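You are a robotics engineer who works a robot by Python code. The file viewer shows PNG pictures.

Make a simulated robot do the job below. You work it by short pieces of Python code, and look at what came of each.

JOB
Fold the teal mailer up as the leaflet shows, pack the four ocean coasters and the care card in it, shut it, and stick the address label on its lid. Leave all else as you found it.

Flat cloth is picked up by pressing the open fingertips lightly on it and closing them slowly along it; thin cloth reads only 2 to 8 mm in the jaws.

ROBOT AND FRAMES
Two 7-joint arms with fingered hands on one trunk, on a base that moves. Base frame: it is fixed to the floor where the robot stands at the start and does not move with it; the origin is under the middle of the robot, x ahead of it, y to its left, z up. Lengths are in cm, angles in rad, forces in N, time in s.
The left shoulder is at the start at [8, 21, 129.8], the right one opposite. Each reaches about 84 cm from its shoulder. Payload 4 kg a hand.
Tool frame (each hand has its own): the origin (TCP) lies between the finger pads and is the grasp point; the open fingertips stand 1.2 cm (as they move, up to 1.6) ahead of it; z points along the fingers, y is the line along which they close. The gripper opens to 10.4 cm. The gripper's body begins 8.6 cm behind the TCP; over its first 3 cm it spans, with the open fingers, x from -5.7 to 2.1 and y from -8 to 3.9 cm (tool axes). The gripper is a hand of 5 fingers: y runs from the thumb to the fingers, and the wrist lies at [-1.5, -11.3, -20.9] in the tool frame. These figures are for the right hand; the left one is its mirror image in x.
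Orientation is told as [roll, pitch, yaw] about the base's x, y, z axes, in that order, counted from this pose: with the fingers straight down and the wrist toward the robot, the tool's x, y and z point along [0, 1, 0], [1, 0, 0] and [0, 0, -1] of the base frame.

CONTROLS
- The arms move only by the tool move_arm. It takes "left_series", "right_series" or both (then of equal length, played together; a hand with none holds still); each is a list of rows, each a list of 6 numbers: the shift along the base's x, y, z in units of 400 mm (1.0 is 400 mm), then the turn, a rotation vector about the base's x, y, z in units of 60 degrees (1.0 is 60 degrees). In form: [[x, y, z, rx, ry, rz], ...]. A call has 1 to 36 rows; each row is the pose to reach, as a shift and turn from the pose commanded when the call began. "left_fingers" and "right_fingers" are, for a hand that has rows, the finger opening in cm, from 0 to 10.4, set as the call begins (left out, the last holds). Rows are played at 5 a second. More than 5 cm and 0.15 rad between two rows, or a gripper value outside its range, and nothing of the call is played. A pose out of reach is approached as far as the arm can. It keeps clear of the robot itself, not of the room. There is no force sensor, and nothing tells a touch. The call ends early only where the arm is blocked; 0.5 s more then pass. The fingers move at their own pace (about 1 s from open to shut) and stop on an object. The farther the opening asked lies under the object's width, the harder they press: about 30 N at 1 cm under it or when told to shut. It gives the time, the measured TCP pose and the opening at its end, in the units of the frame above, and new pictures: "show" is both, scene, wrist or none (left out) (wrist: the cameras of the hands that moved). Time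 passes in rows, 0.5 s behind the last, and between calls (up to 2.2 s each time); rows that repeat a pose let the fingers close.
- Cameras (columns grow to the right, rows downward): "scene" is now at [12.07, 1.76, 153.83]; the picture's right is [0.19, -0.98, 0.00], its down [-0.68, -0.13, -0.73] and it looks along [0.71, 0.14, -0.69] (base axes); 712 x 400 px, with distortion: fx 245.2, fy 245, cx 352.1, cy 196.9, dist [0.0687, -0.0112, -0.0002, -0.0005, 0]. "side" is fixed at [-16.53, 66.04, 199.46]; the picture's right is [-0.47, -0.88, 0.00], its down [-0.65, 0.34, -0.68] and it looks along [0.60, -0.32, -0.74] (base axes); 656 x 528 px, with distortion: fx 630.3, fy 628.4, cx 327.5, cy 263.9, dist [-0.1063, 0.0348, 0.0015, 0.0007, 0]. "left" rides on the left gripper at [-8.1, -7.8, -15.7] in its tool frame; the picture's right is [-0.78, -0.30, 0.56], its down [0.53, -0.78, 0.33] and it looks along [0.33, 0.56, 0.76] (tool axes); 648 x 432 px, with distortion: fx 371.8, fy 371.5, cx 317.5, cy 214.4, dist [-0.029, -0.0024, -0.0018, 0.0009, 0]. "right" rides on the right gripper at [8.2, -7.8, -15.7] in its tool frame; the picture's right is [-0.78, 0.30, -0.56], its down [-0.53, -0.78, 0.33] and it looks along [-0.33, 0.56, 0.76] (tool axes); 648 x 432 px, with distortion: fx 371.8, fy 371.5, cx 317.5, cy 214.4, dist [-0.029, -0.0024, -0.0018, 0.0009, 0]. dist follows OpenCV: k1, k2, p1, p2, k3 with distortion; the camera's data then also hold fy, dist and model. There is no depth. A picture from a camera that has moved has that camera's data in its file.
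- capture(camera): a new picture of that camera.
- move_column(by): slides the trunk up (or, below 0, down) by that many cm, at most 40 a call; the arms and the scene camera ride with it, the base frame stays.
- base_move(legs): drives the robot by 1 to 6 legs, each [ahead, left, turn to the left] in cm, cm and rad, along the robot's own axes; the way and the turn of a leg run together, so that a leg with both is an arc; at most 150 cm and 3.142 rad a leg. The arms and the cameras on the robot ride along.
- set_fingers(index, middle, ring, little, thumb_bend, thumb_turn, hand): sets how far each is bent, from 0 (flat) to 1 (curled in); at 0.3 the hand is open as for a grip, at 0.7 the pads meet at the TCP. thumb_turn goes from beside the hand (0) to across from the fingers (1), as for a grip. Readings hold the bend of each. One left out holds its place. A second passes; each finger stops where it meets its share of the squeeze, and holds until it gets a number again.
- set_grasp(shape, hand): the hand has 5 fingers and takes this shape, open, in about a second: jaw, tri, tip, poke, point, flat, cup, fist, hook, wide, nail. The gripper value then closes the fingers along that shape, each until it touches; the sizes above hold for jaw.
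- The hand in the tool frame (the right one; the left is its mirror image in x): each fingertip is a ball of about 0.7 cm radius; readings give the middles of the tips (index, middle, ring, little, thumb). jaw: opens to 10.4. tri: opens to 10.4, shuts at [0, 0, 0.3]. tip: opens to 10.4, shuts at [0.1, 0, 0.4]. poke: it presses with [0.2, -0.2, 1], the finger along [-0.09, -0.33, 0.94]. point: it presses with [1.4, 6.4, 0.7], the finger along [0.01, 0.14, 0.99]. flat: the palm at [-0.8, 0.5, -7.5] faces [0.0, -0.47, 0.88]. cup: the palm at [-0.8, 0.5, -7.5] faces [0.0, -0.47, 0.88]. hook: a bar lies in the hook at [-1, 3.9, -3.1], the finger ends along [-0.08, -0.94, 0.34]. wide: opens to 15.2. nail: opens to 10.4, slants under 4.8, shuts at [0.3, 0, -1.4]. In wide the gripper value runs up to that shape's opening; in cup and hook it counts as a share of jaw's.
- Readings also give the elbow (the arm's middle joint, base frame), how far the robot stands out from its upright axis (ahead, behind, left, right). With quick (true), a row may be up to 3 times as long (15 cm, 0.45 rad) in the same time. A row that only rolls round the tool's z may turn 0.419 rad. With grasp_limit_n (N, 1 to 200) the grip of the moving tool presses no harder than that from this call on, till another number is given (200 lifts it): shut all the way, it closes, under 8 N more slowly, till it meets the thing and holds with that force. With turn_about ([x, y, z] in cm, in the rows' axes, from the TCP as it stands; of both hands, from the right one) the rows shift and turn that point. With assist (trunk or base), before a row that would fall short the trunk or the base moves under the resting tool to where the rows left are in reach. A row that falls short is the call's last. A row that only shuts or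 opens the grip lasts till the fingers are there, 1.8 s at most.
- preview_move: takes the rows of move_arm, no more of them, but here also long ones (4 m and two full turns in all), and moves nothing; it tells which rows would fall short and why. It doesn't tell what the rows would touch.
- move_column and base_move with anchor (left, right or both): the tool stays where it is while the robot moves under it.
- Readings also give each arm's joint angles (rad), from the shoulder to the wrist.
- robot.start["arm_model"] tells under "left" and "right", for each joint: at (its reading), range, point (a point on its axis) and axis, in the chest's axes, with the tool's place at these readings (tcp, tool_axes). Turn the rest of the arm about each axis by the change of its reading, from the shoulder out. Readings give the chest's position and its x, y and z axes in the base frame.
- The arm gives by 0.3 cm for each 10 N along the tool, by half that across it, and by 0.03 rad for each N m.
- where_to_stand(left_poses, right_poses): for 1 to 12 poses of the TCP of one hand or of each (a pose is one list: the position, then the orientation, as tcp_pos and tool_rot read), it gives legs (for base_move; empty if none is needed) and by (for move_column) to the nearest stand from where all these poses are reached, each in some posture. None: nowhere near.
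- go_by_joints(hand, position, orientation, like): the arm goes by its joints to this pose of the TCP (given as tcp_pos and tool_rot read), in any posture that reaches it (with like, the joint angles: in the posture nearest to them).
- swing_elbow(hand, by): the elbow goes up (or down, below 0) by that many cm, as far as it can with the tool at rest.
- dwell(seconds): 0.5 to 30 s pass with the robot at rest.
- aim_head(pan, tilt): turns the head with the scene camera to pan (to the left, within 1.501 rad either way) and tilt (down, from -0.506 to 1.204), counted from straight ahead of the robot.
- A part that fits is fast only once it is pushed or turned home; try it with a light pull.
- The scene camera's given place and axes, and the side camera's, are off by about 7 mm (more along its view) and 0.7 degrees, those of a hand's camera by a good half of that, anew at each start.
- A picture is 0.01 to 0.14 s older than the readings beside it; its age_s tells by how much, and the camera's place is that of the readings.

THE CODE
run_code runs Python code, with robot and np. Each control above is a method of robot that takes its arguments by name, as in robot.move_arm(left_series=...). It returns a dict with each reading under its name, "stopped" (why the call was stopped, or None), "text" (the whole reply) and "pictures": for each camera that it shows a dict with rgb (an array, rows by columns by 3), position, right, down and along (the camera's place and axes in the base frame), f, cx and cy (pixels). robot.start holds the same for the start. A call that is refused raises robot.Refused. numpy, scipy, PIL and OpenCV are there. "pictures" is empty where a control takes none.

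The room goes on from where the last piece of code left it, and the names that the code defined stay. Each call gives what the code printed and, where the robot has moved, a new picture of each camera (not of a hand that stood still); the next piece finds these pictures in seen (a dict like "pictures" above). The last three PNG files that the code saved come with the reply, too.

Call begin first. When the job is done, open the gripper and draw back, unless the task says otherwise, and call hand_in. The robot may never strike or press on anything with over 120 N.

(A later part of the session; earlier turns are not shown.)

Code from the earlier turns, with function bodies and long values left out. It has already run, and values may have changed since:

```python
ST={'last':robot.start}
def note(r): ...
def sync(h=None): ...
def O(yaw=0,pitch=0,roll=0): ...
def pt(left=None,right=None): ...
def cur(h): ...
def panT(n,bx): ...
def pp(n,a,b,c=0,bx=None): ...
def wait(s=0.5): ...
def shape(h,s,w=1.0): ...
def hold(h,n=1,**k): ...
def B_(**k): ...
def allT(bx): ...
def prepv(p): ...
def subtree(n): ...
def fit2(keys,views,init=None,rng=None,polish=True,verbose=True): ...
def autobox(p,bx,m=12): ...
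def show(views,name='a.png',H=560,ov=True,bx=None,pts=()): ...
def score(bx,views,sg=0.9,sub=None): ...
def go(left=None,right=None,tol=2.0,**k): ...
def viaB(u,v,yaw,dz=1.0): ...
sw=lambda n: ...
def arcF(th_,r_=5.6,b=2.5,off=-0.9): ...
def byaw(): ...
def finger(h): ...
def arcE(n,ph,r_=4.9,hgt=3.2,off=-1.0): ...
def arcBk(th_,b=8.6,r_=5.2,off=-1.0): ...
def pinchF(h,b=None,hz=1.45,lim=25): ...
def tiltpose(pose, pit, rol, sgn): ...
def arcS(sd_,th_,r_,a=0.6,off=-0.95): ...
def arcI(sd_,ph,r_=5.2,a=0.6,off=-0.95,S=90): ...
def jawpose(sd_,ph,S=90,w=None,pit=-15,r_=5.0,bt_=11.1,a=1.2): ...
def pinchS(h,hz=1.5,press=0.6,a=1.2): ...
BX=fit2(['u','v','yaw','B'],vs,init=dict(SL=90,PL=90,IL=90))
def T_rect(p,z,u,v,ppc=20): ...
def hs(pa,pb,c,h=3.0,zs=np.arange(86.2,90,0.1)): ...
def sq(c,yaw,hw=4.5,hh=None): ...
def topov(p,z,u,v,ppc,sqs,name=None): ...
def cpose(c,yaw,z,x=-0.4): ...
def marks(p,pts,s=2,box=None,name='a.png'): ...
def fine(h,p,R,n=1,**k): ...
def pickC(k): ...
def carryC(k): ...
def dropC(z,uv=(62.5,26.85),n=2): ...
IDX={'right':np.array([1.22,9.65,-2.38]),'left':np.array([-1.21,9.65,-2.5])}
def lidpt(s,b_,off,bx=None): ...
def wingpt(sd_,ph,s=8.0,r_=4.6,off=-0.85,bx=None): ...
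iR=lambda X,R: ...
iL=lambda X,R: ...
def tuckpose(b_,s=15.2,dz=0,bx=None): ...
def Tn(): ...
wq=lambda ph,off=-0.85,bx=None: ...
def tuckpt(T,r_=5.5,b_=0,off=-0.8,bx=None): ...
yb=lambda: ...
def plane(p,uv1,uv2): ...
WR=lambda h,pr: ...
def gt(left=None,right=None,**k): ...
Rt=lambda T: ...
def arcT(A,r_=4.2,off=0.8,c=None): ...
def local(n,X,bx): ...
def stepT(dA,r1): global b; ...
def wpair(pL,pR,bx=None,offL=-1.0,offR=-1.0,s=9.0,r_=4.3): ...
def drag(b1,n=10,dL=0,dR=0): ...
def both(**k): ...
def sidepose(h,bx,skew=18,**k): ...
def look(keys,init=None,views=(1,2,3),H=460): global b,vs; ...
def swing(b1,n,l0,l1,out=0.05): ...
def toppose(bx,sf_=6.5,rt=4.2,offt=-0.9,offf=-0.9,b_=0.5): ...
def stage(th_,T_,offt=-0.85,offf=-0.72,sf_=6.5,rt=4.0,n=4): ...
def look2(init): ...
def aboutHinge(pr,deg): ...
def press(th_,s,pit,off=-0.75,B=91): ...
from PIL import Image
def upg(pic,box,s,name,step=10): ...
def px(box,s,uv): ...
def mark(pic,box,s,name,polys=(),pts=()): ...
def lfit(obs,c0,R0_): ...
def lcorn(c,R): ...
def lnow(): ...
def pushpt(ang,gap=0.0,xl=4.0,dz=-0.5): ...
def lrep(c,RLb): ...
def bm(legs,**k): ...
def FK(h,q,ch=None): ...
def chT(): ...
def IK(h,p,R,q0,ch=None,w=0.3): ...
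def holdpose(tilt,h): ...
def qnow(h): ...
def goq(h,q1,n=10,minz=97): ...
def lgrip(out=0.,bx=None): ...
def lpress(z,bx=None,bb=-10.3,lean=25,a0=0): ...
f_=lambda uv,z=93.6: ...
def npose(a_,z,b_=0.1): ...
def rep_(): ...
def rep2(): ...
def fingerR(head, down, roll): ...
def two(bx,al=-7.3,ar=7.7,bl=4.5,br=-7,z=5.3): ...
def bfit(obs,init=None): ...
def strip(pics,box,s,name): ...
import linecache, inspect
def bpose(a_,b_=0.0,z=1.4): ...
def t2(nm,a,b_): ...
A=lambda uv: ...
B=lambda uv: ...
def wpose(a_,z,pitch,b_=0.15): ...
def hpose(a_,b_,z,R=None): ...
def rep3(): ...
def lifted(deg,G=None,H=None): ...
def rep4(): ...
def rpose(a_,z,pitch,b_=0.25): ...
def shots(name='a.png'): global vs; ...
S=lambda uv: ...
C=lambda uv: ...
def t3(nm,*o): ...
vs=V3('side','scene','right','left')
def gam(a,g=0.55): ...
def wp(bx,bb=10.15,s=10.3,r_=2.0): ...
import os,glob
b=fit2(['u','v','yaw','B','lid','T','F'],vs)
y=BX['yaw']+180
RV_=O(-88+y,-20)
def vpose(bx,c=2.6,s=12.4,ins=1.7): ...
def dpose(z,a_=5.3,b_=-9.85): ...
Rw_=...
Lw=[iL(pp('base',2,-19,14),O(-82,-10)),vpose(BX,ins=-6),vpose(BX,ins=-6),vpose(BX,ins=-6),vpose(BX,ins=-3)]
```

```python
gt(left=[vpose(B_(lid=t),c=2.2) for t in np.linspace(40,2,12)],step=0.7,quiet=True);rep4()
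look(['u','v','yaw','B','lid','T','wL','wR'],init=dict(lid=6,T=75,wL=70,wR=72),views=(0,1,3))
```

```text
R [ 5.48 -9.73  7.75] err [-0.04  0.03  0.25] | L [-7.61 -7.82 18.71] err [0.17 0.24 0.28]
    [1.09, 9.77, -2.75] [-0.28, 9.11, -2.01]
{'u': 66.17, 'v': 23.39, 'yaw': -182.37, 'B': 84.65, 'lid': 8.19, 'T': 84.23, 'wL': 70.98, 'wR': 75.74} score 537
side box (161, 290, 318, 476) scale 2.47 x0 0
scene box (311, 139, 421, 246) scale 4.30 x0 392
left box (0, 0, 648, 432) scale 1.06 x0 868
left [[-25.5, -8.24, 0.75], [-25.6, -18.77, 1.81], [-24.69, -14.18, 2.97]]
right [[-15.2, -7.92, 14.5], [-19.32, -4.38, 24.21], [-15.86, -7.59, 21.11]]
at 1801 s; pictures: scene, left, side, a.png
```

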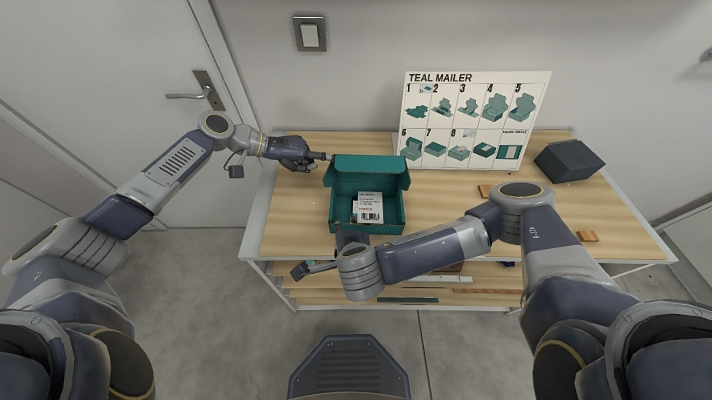

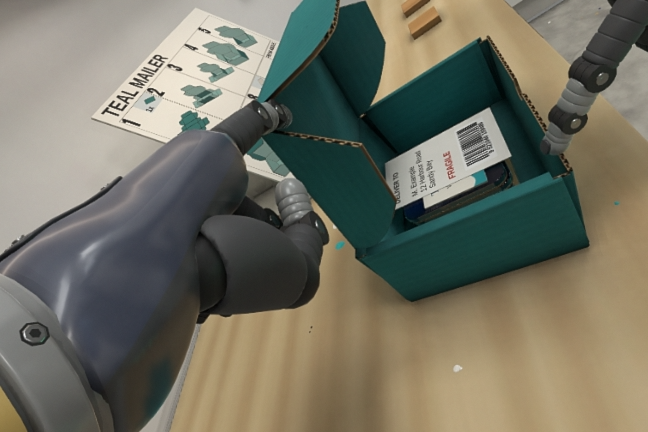

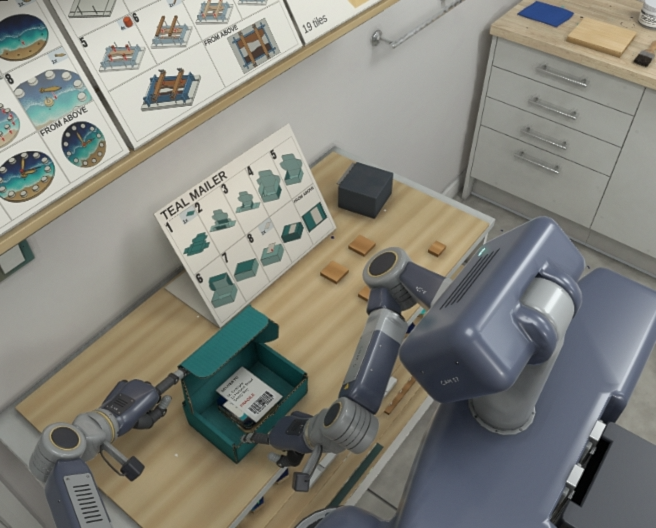

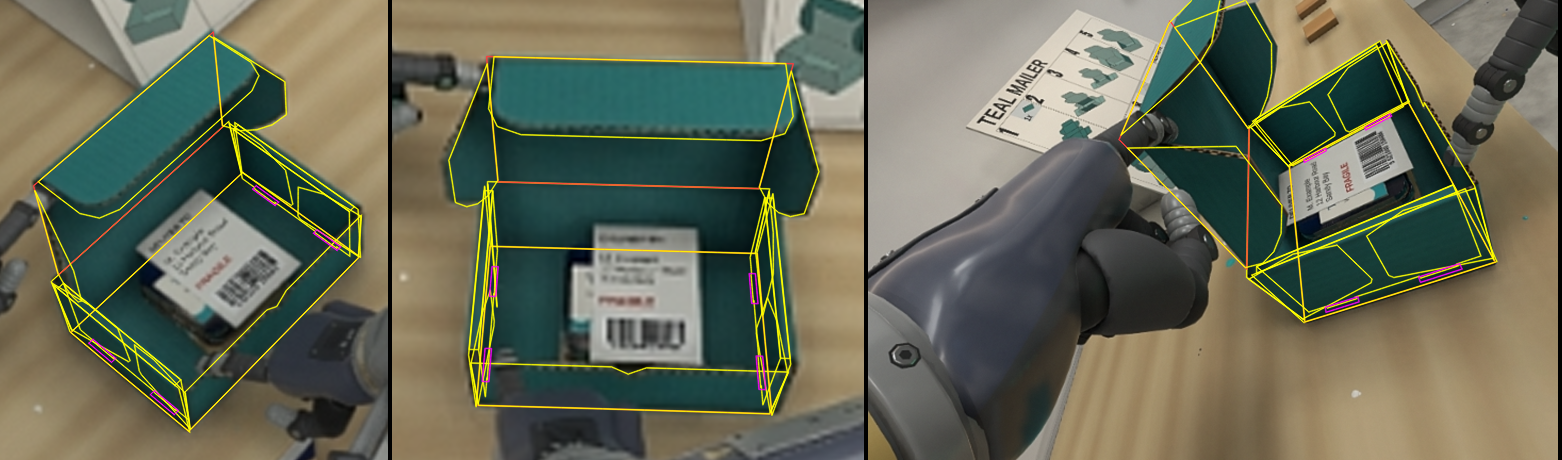

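```python
BX.update(b);BX['F']=85;rep4()
pr,Rr=cur('right');fw=panT('base',BX)[0][:,0]
gt(right=[(pr-0.7*fw+[0,0,-0.7],Rr)],step=0.2,quiet=True);rep4()
q=local('lid',cur('left')[0]+RV_@IDX['left'],BX);print(q)
def vp2(t): return iL(pp('lid',q[0],q[1]+0.4,q[2],B_(lid=t)),RV_)
gt(left=[vp2(t) for t in np.linspace(6,-18,8)],step=0.7,quiet=True);rep4()
look(['u','v','yaw','B','lid','T','wL','wR'],init=dict(lid=-15),views=(0,1,3))
```

```text
R [ 7.19 -7.92  7.75] err [-0.04  0.02  0.25] | L [-6.03 -8.24 18.71] err [0.13 0.26 0.28]
    [1.09, 9.77, -2.75] [-0.28, 9.11, -2.01]
R [ 6.78 -8.09  7.17] err [-0.07 -0.18  0.59] | L [-4.62 -7.57 19.78] err [ 0.05  0.   -0.02]
    [1.08, 9.52, -2.32] [-2.01, 10.11, -3.15]
[-25.79  -7.97   1.43]
R [ 6.62 -8.06  6.55] err [-0.09  0.03  0.12] | L [-10.38  -7.32  19.21] err [-0.02  0.08  0.15]
    [1.26, 9.62, -2.41] [-1.68, 9.83, -2.79]
{'u': 68.9, 'v': 22.65, 'yaw': -187.8, 'B': 85.8, 'lid': 0.88, 'T': 82.71, 'wL': 71.79, 'wR': 67.51} score 498
side box (150, 278, 311, 464) scale 2.47 x0 0
scene box (316, 126, 427, 241) scale 4.00 x0 403
left box (0, 0, 648, 432) scale 1.06 x0 851
left [[-25.88, -8.63, 1.09], [-24.93, -19.82, 1.9], [-23.92, -15.15, 2.5]]
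right [[-12.26, -7.76, 17.32], [-15.72, -3.18, 26.84], [-12.58, -6.68, 23.72]]
at 1809 s; pictures: scene, right, left, side, a.png
```

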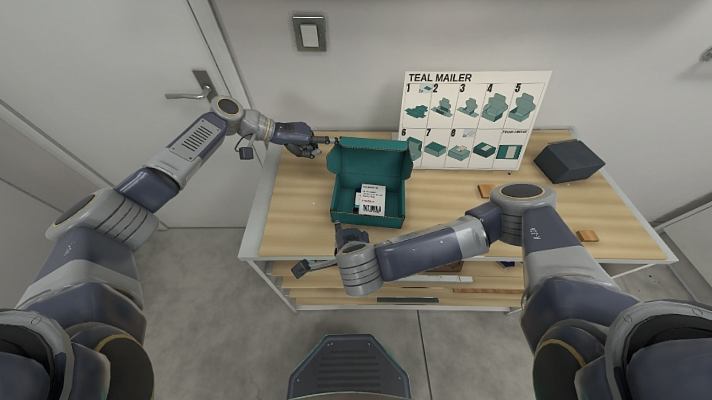

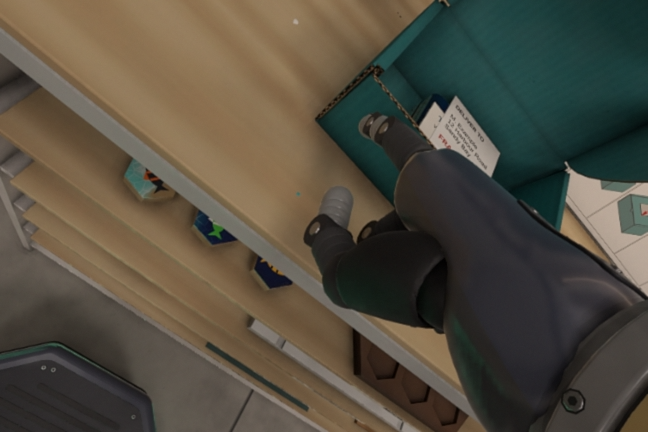

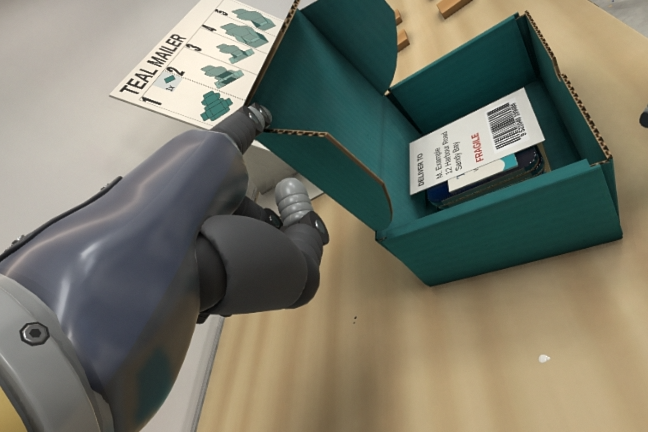

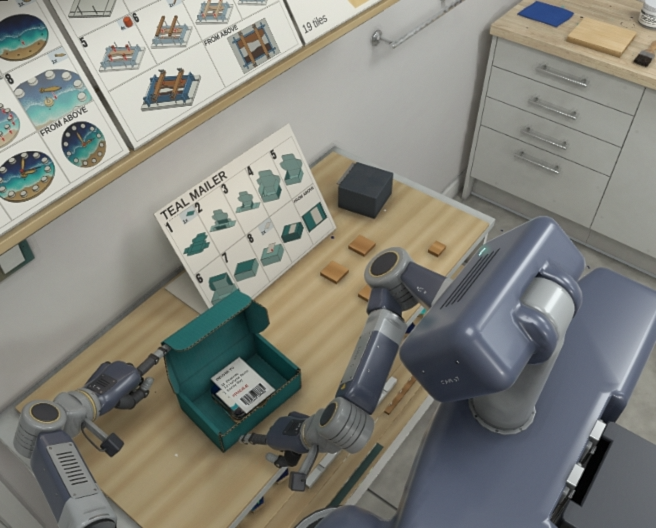

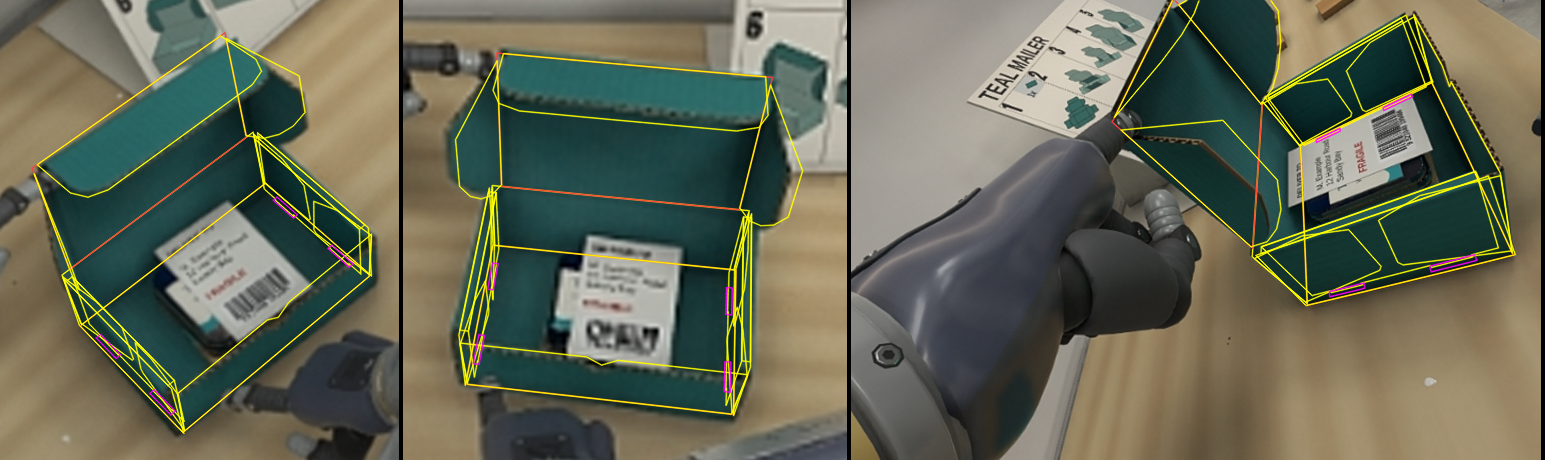

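```python
BX.update(b)
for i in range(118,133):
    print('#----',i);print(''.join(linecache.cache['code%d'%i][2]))
```

```text
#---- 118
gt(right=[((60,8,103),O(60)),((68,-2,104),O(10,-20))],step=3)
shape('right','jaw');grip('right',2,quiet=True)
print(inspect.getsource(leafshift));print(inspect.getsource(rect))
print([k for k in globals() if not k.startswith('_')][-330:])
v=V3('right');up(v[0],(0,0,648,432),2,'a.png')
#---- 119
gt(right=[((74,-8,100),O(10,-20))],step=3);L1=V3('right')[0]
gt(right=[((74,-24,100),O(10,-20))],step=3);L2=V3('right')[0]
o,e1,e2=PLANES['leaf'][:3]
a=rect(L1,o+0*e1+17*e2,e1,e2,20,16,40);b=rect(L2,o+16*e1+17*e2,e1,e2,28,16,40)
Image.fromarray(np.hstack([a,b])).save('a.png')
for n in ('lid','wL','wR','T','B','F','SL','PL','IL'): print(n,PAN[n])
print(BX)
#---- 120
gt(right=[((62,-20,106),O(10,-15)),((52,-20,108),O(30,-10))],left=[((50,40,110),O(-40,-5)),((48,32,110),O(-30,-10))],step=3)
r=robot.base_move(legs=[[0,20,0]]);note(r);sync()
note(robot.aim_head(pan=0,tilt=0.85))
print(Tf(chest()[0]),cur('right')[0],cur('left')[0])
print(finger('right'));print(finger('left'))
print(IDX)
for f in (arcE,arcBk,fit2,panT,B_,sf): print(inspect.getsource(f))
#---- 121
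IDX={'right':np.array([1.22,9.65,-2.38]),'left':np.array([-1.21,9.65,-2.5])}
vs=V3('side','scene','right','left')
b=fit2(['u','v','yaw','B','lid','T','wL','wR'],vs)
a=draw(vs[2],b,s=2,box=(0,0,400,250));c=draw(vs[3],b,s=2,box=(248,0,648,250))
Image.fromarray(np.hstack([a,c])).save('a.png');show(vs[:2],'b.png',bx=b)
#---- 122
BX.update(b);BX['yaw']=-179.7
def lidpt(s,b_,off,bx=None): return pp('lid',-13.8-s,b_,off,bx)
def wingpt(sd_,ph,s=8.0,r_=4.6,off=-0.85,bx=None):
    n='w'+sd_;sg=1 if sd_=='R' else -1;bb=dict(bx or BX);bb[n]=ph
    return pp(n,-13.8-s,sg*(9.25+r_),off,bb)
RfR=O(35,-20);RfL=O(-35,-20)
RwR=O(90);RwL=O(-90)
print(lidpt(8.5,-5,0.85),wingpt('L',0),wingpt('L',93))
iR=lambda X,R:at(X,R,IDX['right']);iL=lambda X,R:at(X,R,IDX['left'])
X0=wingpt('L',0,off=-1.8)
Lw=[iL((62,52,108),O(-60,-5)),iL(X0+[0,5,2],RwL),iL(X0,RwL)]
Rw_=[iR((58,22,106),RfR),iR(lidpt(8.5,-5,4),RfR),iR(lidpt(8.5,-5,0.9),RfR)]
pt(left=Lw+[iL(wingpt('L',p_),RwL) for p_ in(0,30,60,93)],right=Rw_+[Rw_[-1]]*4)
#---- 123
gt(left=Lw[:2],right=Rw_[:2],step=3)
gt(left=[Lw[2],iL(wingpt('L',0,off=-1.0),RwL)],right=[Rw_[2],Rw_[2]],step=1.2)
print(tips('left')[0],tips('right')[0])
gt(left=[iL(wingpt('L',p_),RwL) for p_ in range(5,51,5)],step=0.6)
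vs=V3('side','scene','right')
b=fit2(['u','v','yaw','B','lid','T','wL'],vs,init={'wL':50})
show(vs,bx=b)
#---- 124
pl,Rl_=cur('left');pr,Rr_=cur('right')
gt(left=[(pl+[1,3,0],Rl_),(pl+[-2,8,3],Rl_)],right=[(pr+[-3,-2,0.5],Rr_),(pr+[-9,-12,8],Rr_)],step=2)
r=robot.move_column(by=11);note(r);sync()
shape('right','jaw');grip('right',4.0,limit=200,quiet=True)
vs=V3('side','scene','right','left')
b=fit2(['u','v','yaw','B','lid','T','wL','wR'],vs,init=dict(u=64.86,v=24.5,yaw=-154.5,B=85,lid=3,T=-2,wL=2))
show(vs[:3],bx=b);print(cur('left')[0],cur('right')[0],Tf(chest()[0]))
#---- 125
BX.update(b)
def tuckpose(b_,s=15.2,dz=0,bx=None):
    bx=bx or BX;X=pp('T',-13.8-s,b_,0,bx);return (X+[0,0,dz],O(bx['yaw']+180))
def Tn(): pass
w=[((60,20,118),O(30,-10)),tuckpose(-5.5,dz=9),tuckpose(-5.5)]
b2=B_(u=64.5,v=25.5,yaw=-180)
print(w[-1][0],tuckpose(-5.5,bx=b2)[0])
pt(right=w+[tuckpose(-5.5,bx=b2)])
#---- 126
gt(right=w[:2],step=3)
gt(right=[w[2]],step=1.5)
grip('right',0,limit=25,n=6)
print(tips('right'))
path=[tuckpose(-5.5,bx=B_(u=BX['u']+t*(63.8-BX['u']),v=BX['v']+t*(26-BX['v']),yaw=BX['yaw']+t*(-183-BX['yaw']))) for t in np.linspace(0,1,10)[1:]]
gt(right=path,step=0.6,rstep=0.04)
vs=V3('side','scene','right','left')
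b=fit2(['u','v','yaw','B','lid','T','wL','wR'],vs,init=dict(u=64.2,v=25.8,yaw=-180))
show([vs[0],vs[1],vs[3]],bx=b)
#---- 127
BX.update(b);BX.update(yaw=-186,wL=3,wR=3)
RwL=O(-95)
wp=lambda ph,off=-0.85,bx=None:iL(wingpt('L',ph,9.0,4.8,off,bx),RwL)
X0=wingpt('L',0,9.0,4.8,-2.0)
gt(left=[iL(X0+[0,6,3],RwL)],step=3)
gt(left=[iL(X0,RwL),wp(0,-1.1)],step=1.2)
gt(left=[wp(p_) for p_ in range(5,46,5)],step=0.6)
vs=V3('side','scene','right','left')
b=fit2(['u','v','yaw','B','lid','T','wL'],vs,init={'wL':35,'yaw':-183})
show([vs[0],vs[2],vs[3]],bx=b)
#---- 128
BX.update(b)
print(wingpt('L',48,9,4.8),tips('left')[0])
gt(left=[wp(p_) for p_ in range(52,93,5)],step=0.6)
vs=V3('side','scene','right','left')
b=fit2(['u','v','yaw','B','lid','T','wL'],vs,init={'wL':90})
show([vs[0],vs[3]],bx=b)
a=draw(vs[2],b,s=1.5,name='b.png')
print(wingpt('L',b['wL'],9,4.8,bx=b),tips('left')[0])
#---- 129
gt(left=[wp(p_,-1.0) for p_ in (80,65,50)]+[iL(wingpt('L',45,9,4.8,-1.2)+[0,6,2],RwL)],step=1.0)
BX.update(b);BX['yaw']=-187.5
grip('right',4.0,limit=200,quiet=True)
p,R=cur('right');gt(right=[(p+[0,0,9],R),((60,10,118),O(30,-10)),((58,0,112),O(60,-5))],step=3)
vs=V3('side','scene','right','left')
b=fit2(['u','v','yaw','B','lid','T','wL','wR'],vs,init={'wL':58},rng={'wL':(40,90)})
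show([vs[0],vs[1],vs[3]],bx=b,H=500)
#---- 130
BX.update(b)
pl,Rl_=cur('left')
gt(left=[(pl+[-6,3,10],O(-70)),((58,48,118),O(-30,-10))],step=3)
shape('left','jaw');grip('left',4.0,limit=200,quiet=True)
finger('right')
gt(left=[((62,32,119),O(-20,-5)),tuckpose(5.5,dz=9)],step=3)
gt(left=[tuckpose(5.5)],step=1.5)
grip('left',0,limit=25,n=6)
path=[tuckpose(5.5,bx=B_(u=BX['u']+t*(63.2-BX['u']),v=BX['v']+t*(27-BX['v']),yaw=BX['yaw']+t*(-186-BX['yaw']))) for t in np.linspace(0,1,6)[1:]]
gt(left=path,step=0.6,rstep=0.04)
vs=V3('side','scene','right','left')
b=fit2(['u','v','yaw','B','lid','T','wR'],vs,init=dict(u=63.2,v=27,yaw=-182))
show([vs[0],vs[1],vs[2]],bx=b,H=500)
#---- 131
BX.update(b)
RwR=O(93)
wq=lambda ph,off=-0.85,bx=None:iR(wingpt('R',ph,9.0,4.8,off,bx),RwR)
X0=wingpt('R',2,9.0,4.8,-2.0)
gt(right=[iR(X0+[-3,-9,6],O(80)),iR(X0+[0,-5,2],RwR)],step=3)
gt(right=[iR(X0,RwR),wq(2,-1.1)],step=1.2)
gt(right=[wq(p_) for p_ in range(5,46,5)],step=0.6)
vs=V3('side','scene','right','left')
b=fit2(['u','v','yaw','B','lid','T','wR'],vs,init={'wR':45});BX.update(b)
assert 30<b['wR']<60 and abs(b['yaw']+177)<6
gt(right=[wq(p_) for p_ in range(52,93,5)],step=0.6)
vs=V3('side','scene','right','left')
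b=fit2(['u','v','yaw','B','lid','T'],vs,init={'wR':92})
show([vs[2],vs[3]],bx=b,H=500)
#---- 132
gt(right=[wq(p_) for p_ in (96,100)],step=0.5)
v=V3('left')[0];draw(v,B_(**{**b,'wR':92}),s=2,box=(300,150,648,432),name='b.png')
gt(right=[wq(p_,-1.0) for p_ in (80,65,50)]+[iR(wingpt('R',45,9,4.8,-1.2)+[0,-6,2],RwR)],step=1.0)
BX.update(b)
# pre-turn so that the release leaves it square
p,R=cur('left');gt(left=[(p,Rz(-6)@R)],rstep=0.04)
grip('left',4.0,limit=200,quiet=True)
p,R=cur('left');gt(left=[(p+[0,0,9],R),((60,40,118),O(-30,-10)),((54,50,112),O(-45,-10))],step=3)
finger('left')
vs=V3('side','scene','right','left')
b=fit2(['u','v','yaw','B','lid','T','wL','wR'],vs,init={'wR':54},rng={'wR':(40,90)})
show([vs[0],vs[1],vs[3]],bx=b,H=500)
at 1809 s; pictures: none, as the robot has not moved
```

```python
pr,Rr=cur('right')
gt(right=[(pr+[-0.5,-1,5],Rr)],quiet=True)
print(shape('right','tri'))
hold('right',4,rf=4.0,quiet=True);print(ST['last']['right_fingertips'])
y=BX['yaw']+180
RP=O(y,-12)
def ppose(z,bx=None,b_=-6.0,a_=7.2):
    bx=bx or BX;X=pp('base',a_,b_,0,bx);X[2]=z;return (X,O(bx['yaw']+180,-12))
print(pt(right=[ppose(97),ppose(92),ppose(92,B_(u=63,v=22.5,yaw=-180))])['text'][:10])
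gt(right=[ppose(97)],quiet=True)
look(['u','v','yaw','B','lid','T','F'],views=(0,2,3))
```

```text
[[ 0.89  5.9   0.27]
 [-0.92  6.    0.37]
 [-2.52 -0.67 -5.56]
 [-3.65 -0.72 -6.24]
 [ 0.07 -5.93  0.24]]
[[0.93, 2.7, 0.39], [-0.91, 2.78, 0.38], [-2.5, -0.71, -5.51], [-3.65, -0.86, -6.27], [-0.02, -2.86, 0.27]]
every row is in reach
right fingertips at the last pose, as now bent (base frame): [[40.2, 51.7, 92.3], [41.0, 50.0, 92.3], [37.6, 46.6, 97.3], [37.8, 45.5, 98.0], [35.7, 48.5, 91.2]]
every row 
{'u': 70.83, 'v': 21.58, 'yaw': -189.13, 'B': 86.17, 'lid': 12.88, 'T': 82.93, 'F': 79.16} score 439
side box (156, 279, 309, 454) scale 2.63 x0 0
right box (0, 0, 648, 432) scale 1.06 x0 406
left box (0, 0, 648, 432) scale 1.06 x0 1100
left [[-26.09, -9.74, 1.52], [-25.82, -20.81, 2.04], [-25.01, -16.11, 2.74]]
right [[-19.91, -7.5, 13.1], [-19.92, -5.66, 12.97], [-19.76, -6.4, 18.63]]
at 1819 s; pictures: scene, right, left, side, a.png
```

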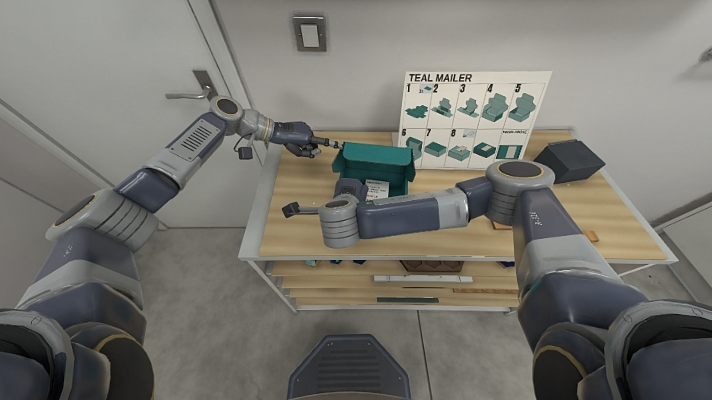

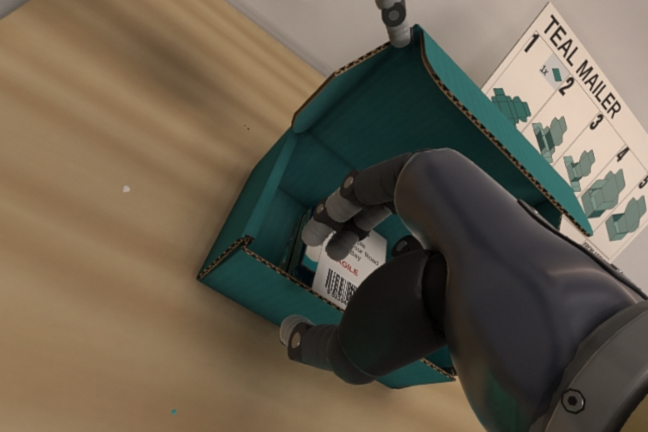

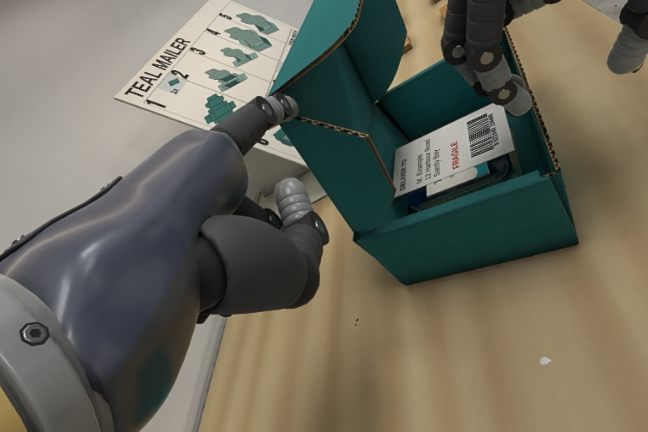

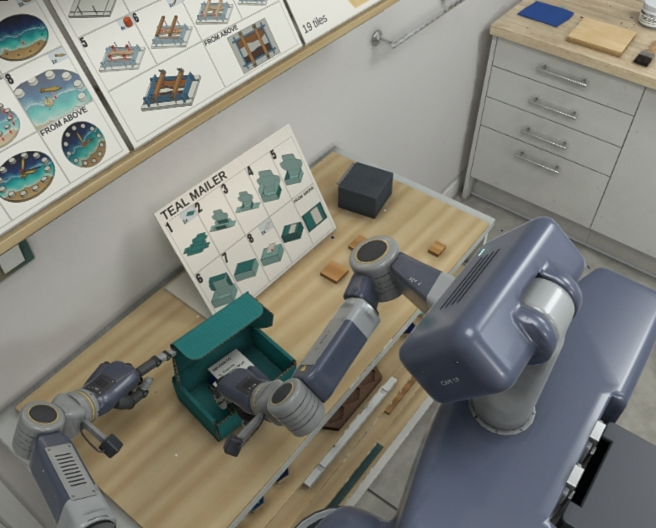

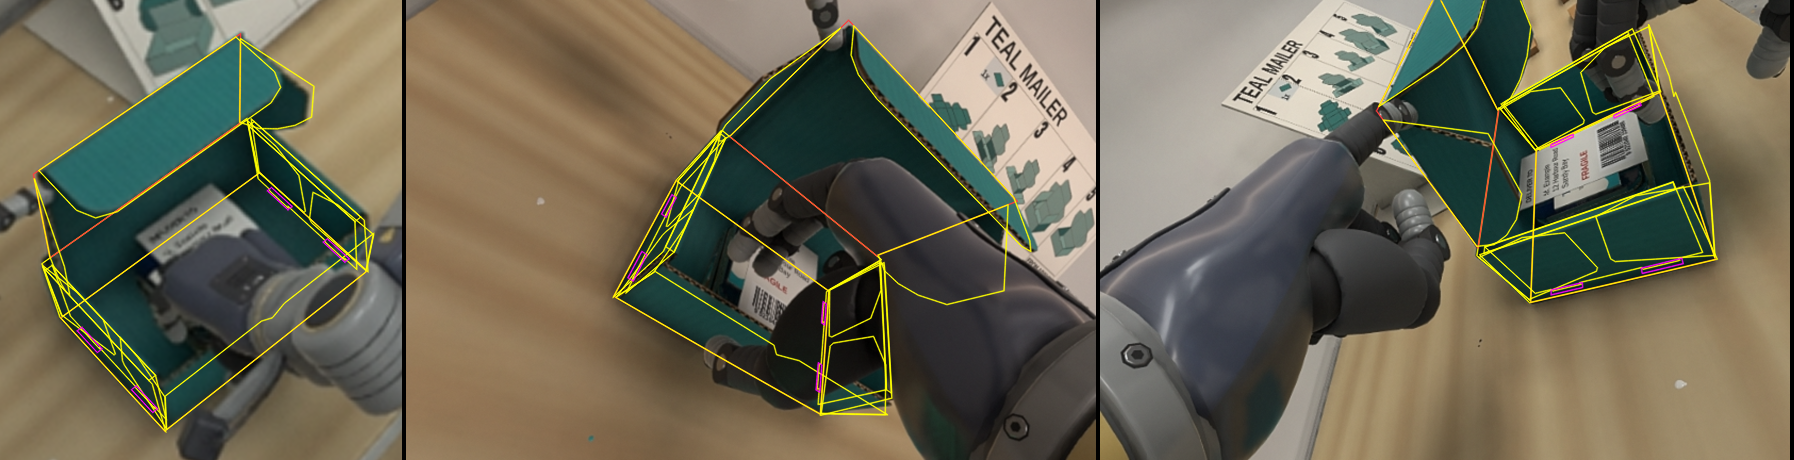

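```python
BX.update(b);BX['F']=85
pl,Rl=cur('left');bax=panT('base',BX)[0][:,1]
gt(left=[(pl+1.2*bax+[-0.3,0,0],Rl),(pl+2.3*bax+[-0.3,0,0],Rl)],right=[ppose(96),ppose(92.0)],step=1.0,quiet=True)
hold('right',5,rf=0,grasp_limit_n=20,quiet=True)
print(ST['last']['right_gripper_width'])
look(['u','v','yaw','B','lid','T','F'],views=(0,2,3))
```

```text
0.37
{'u': 71.08, 'v': 21.19, 'yaw': -189.89, 'B': 84.35, 'lid': 12.06, 'T': 80.51, 'F': 87.41} score 454
side box (154, 275, 307, 452) scale 2.60 x0 0
right box (0, 0, 648, 432) scale 1.06 x0 401
left box (0, 0, 648, 432) scale 1.06 x0 1095
left [[-25.97, -7.73, 1.78], [-25.49, -18.81, 3.6], [-24.58, -14.12, 4.19]]
right [[-13.85, -6.98, 14.05], [-13.97, -5.17, 13.98], [-14.09, -6.04, 15.28]]
at 1825 s; pictures: scene, right, left, side, a.png
```

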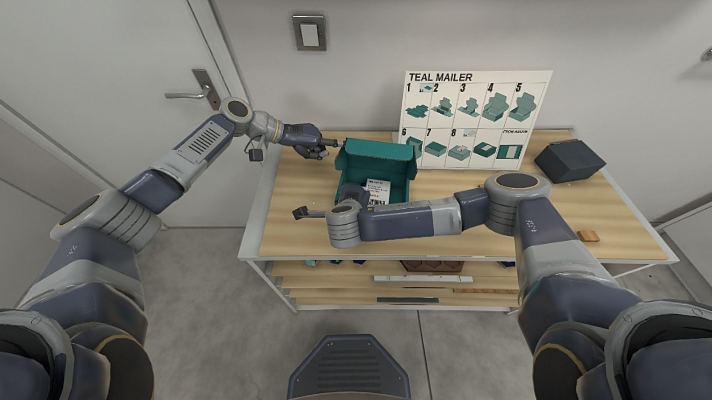

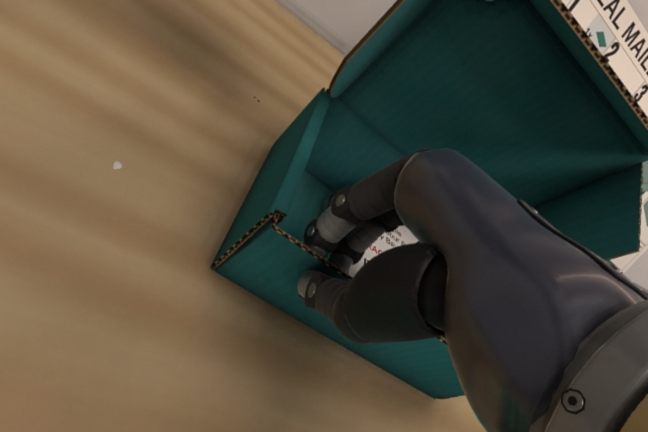

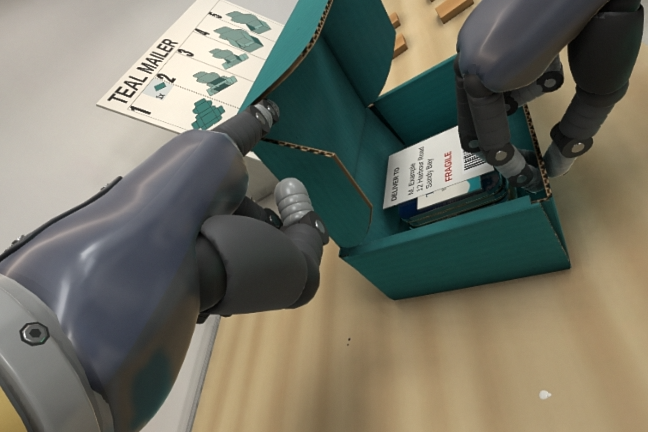

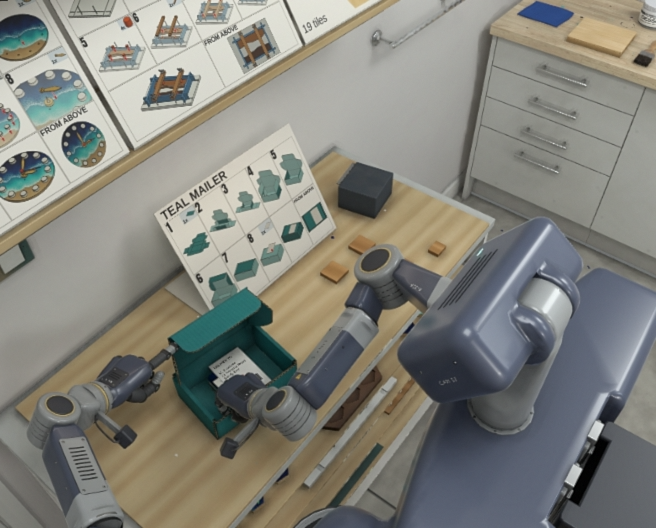

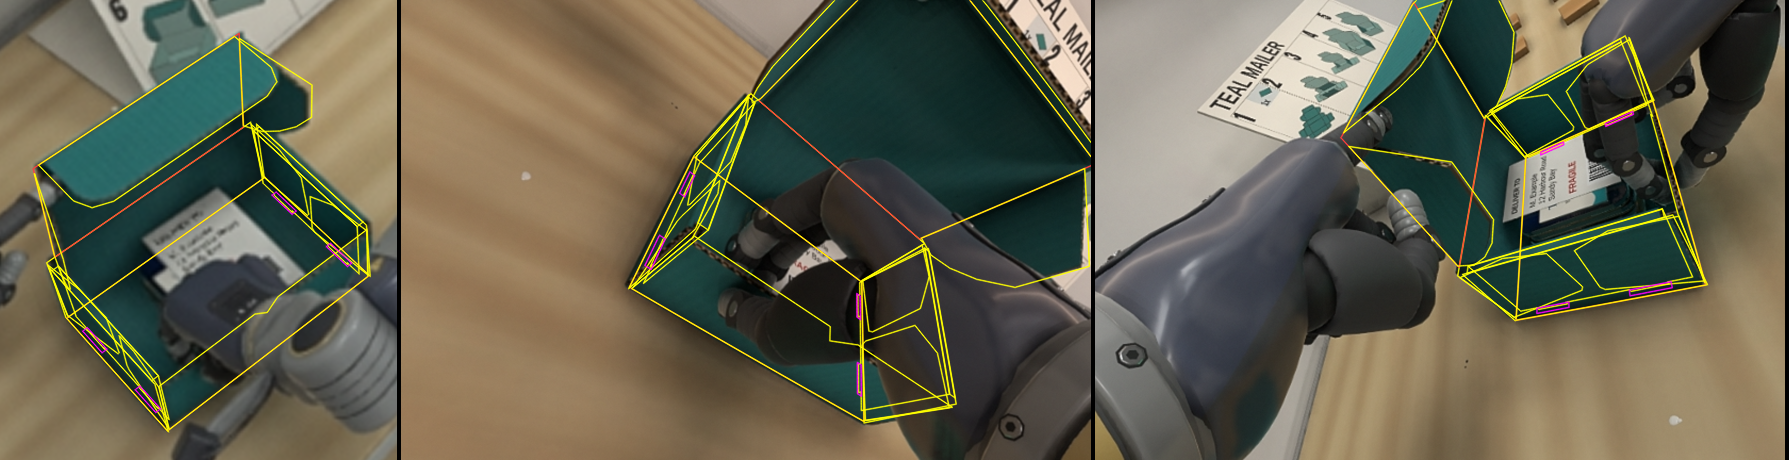

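```python
BX.update(b)
qR=local('base',cur('right')[0],BX);RRl=panT('base',BX)[0].T@cur('right')[1]
q=local('lid',cur('left')[0]+RV_@IDX['left'],BX);print(q,qR)
def pair(bx,dq=(0,0,0)):
    return iL(pp('lid',q[0]+dq[0],q[1]+dq[1],q[2]+dq[2],bx),RV_),(pp('base',*qR,bx),panT('base',bx)[0]@RRl)
def lerpB(b1,t): return B_(**{k:BX[k]+t*(v-BX[k]) for k,v in b1.items()})
tgt=dict(u=64.5,v=22.5,yaw=-180,lid=-20)
seq=[pair(lerpB(tgt,t)) for t in np.linspace(0,1,11)[1:]]
print(pt(left=[x[0] for x in seq[::3]],right=[x[1] for x in seq[::3]])['text'][:10])
gt(left=[x[0] for x in seq],right=[x[1] for x in seq],step=0.6,quiet=True)
look(['u','v','yaw','B','lid','T','F'],init=tgt,views=(0,1,3))
```

```text
[-25.66  -7.89   1.85] [ 7.59 -6.25  5.65]
every row is in reach
left fingertips at the last pose, as now bent (base frame): [[55.1, 59.7, 105.2], [50.5, 69.9, 104.5], [51.4, 71.2, 105.0], [52.3, 72.0, 105.4], [51.1, 65.2, 103.5]]
right fingertips at the last pose, as now bent (base frame): [[39.6, 51.7, 91.9], [40.4, 50.0, 92.0], [38.4, 47.3, 98.2], [38.8, 46.2, 98.7], [38.9, 50.3, 92.0]]
every row 
{'u': 64.87, 'v': 22.48, 'yaw': -179.15, 'B': 84.17, 'lid': -17.3, 'T': 79.33, 'F': 87.55} score 484
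side box (149, 280, 324, 476) scale 2.35 x0 0
scene box (315, 130, 427, 250) scale 3.83 x0 415
left box (0, 0, 648, 432) scale 1.06 x0 848
left [[-26.35, -7.69, 1.48], [-25.34, -18.77, 1.16], [-23.89, -14.26, 2.03]]
right [[-7.01, -7.38, 12.67], [-7.02, -5.62, 12.6], [-6.35, -6.46, 13.76]]
at 1830 s; pictures: scene, right, left, side, a.png
```

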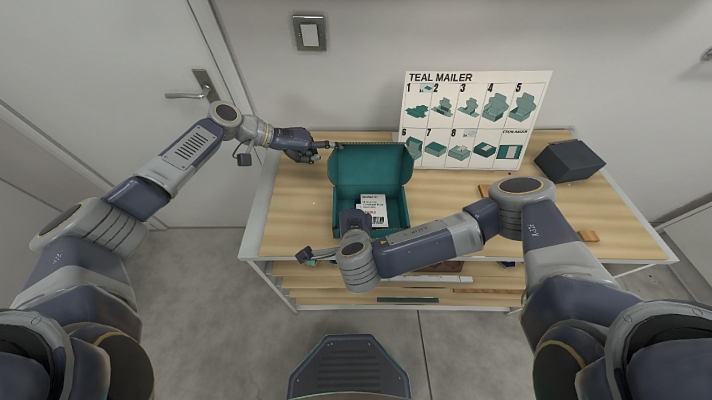

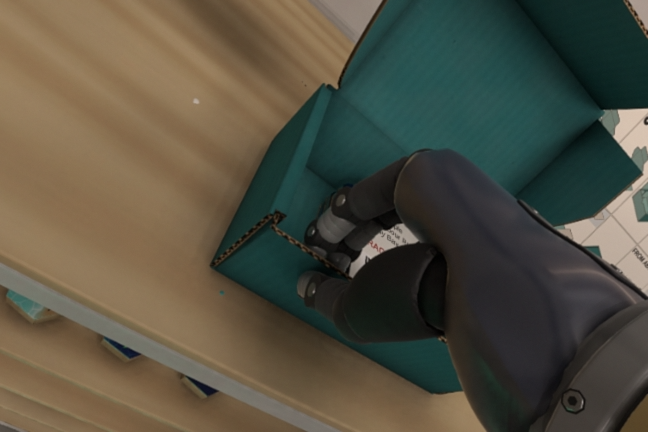

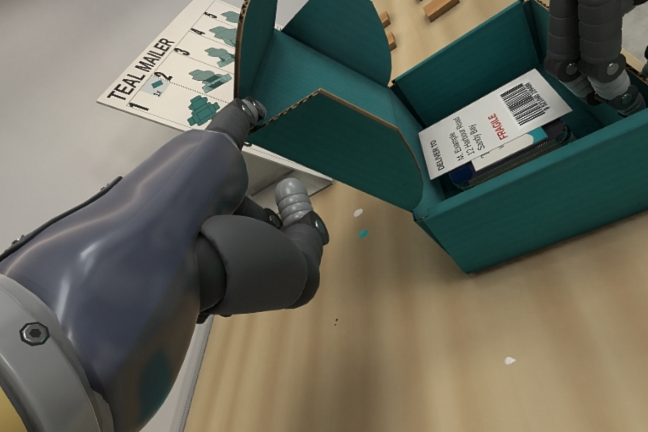

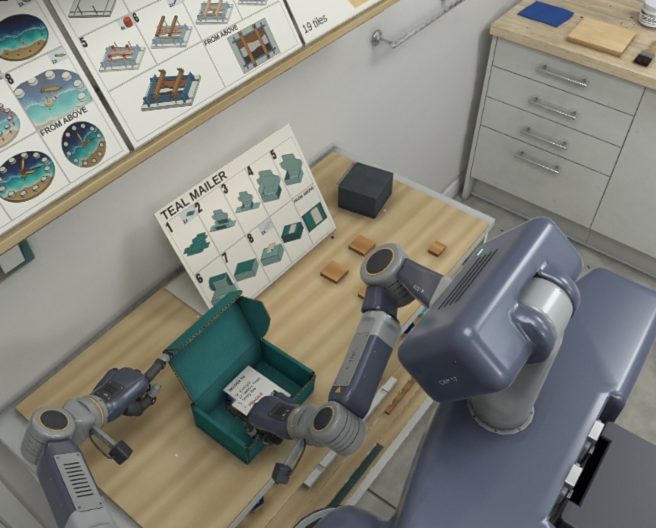

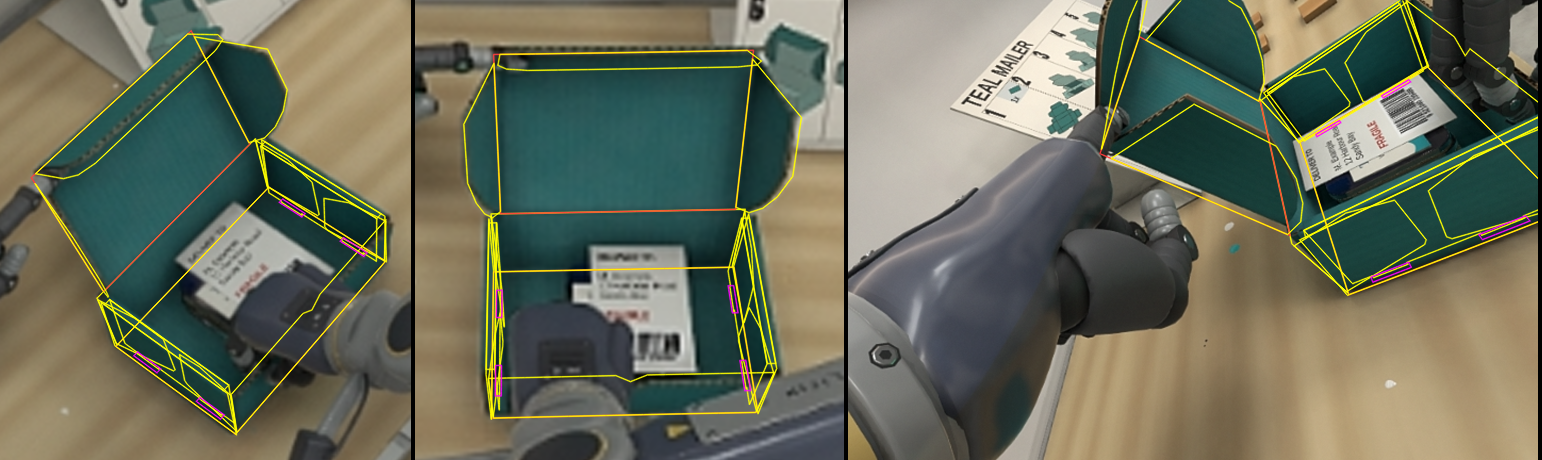

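```python
BX.update(u=64.5,v=22.5,yaw=-180,lid=-20)
tgt=dict(u=63.0,lid=-56)
seq=[pair(lerpB(tgt,t)) for t in np.linspace(0,1,11)[1:]]
print(pt(left=[x[0] for x in seq[::3]],right=[x[1] for x in seq[::3]])['text'][:10])
gt(left=[x[0] for x in seq],right=[x[1] for x in seq],step=0.7,quiet=True)
wait(2.0)
BX.update(tgt)
look(['u','v','yaw','B','lid','T'],views=(0,1,3));os.replace('a.png','b.png')
gt(left=[pair(B_(lid=t),(0,0,0.3))[0] for t in np.linspace(-52,-8,10)],step=0.8,quiet=True)
rep4()
look(['u','v','yaw','B','lid','T'],init=dict(lid=-15),views=(0,1,3))
```

```text
every row is in reach
left fingertips at the last pose, as now bent (base frame): [[58.3, 61.6, 100.2], [54.6, 71.9, 100.3], [55.6, 73.2, 100.8], [56.5, 74.0, 101.2], [55.3, 67.2, 99.3]]
right fingertips at the last pose, as now bent (base frame): [[38.2, 51.0, 92.0], [39.0, 49.5, 92.0], [37.2, 46.7, 98.5], [37.6, 45.6, 98.9], [37.5, 49.8, 91.9]]
every row 
{'u': 63.26, 'v': 22.74, 'yaw': -178.05, 'B': 86.02, 'lid': -53.22, 'T': 77.02} score 500
side box (138, 278, 329, 482) scale 2.25 x0 0
scene box (313, 122, 421, 256) scale 3.43 x0 434
left box (0, 0, 648, 432) scale 1.06 x0 809
left [[-25.5, -7.14, 0.94], [-26.32, -18.0, 0.45], [-24.6, -13.5, 0.42]]
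right [[-1.5, -7.14, 6.17], [-1.52, -5.38, 6.14], [-0.36, -6.27, 6.66]]
R [ 6.7  -7.04  5.65] err [0.03 0.18 0.1 ] | L [-8.08 -7.85 19.37] err [0.   0.04 0.18]
    [0.95, 0.9, 0.29] [-1.24, 9.64, -2.52]
{'u': 63.27, 'v': 22.87, 'yaw': -177.86, 'B': 78.96, 'lid': -13.88, 'T': 79.38} score 533
side box (150, 284, 329, 483) scale 2.31 x0 0
scene box (312, 132, 425, 256) scale 3.71 x0 418
left box (0, 0, 648, 432) scale 1.06 x0 841
left [[-25.06, -7.19, 5.2], [-24.8, -18.21, 4.37], [-23.31, -13.73, 5.28]]
right [[-6.38, -6.93, 12.85], [-6.4, -5.05, 12.75], [-5.74, -6.04, 13.94]]
at 1839 s; pictures: scene, right, left, side, b.png, a.png
```

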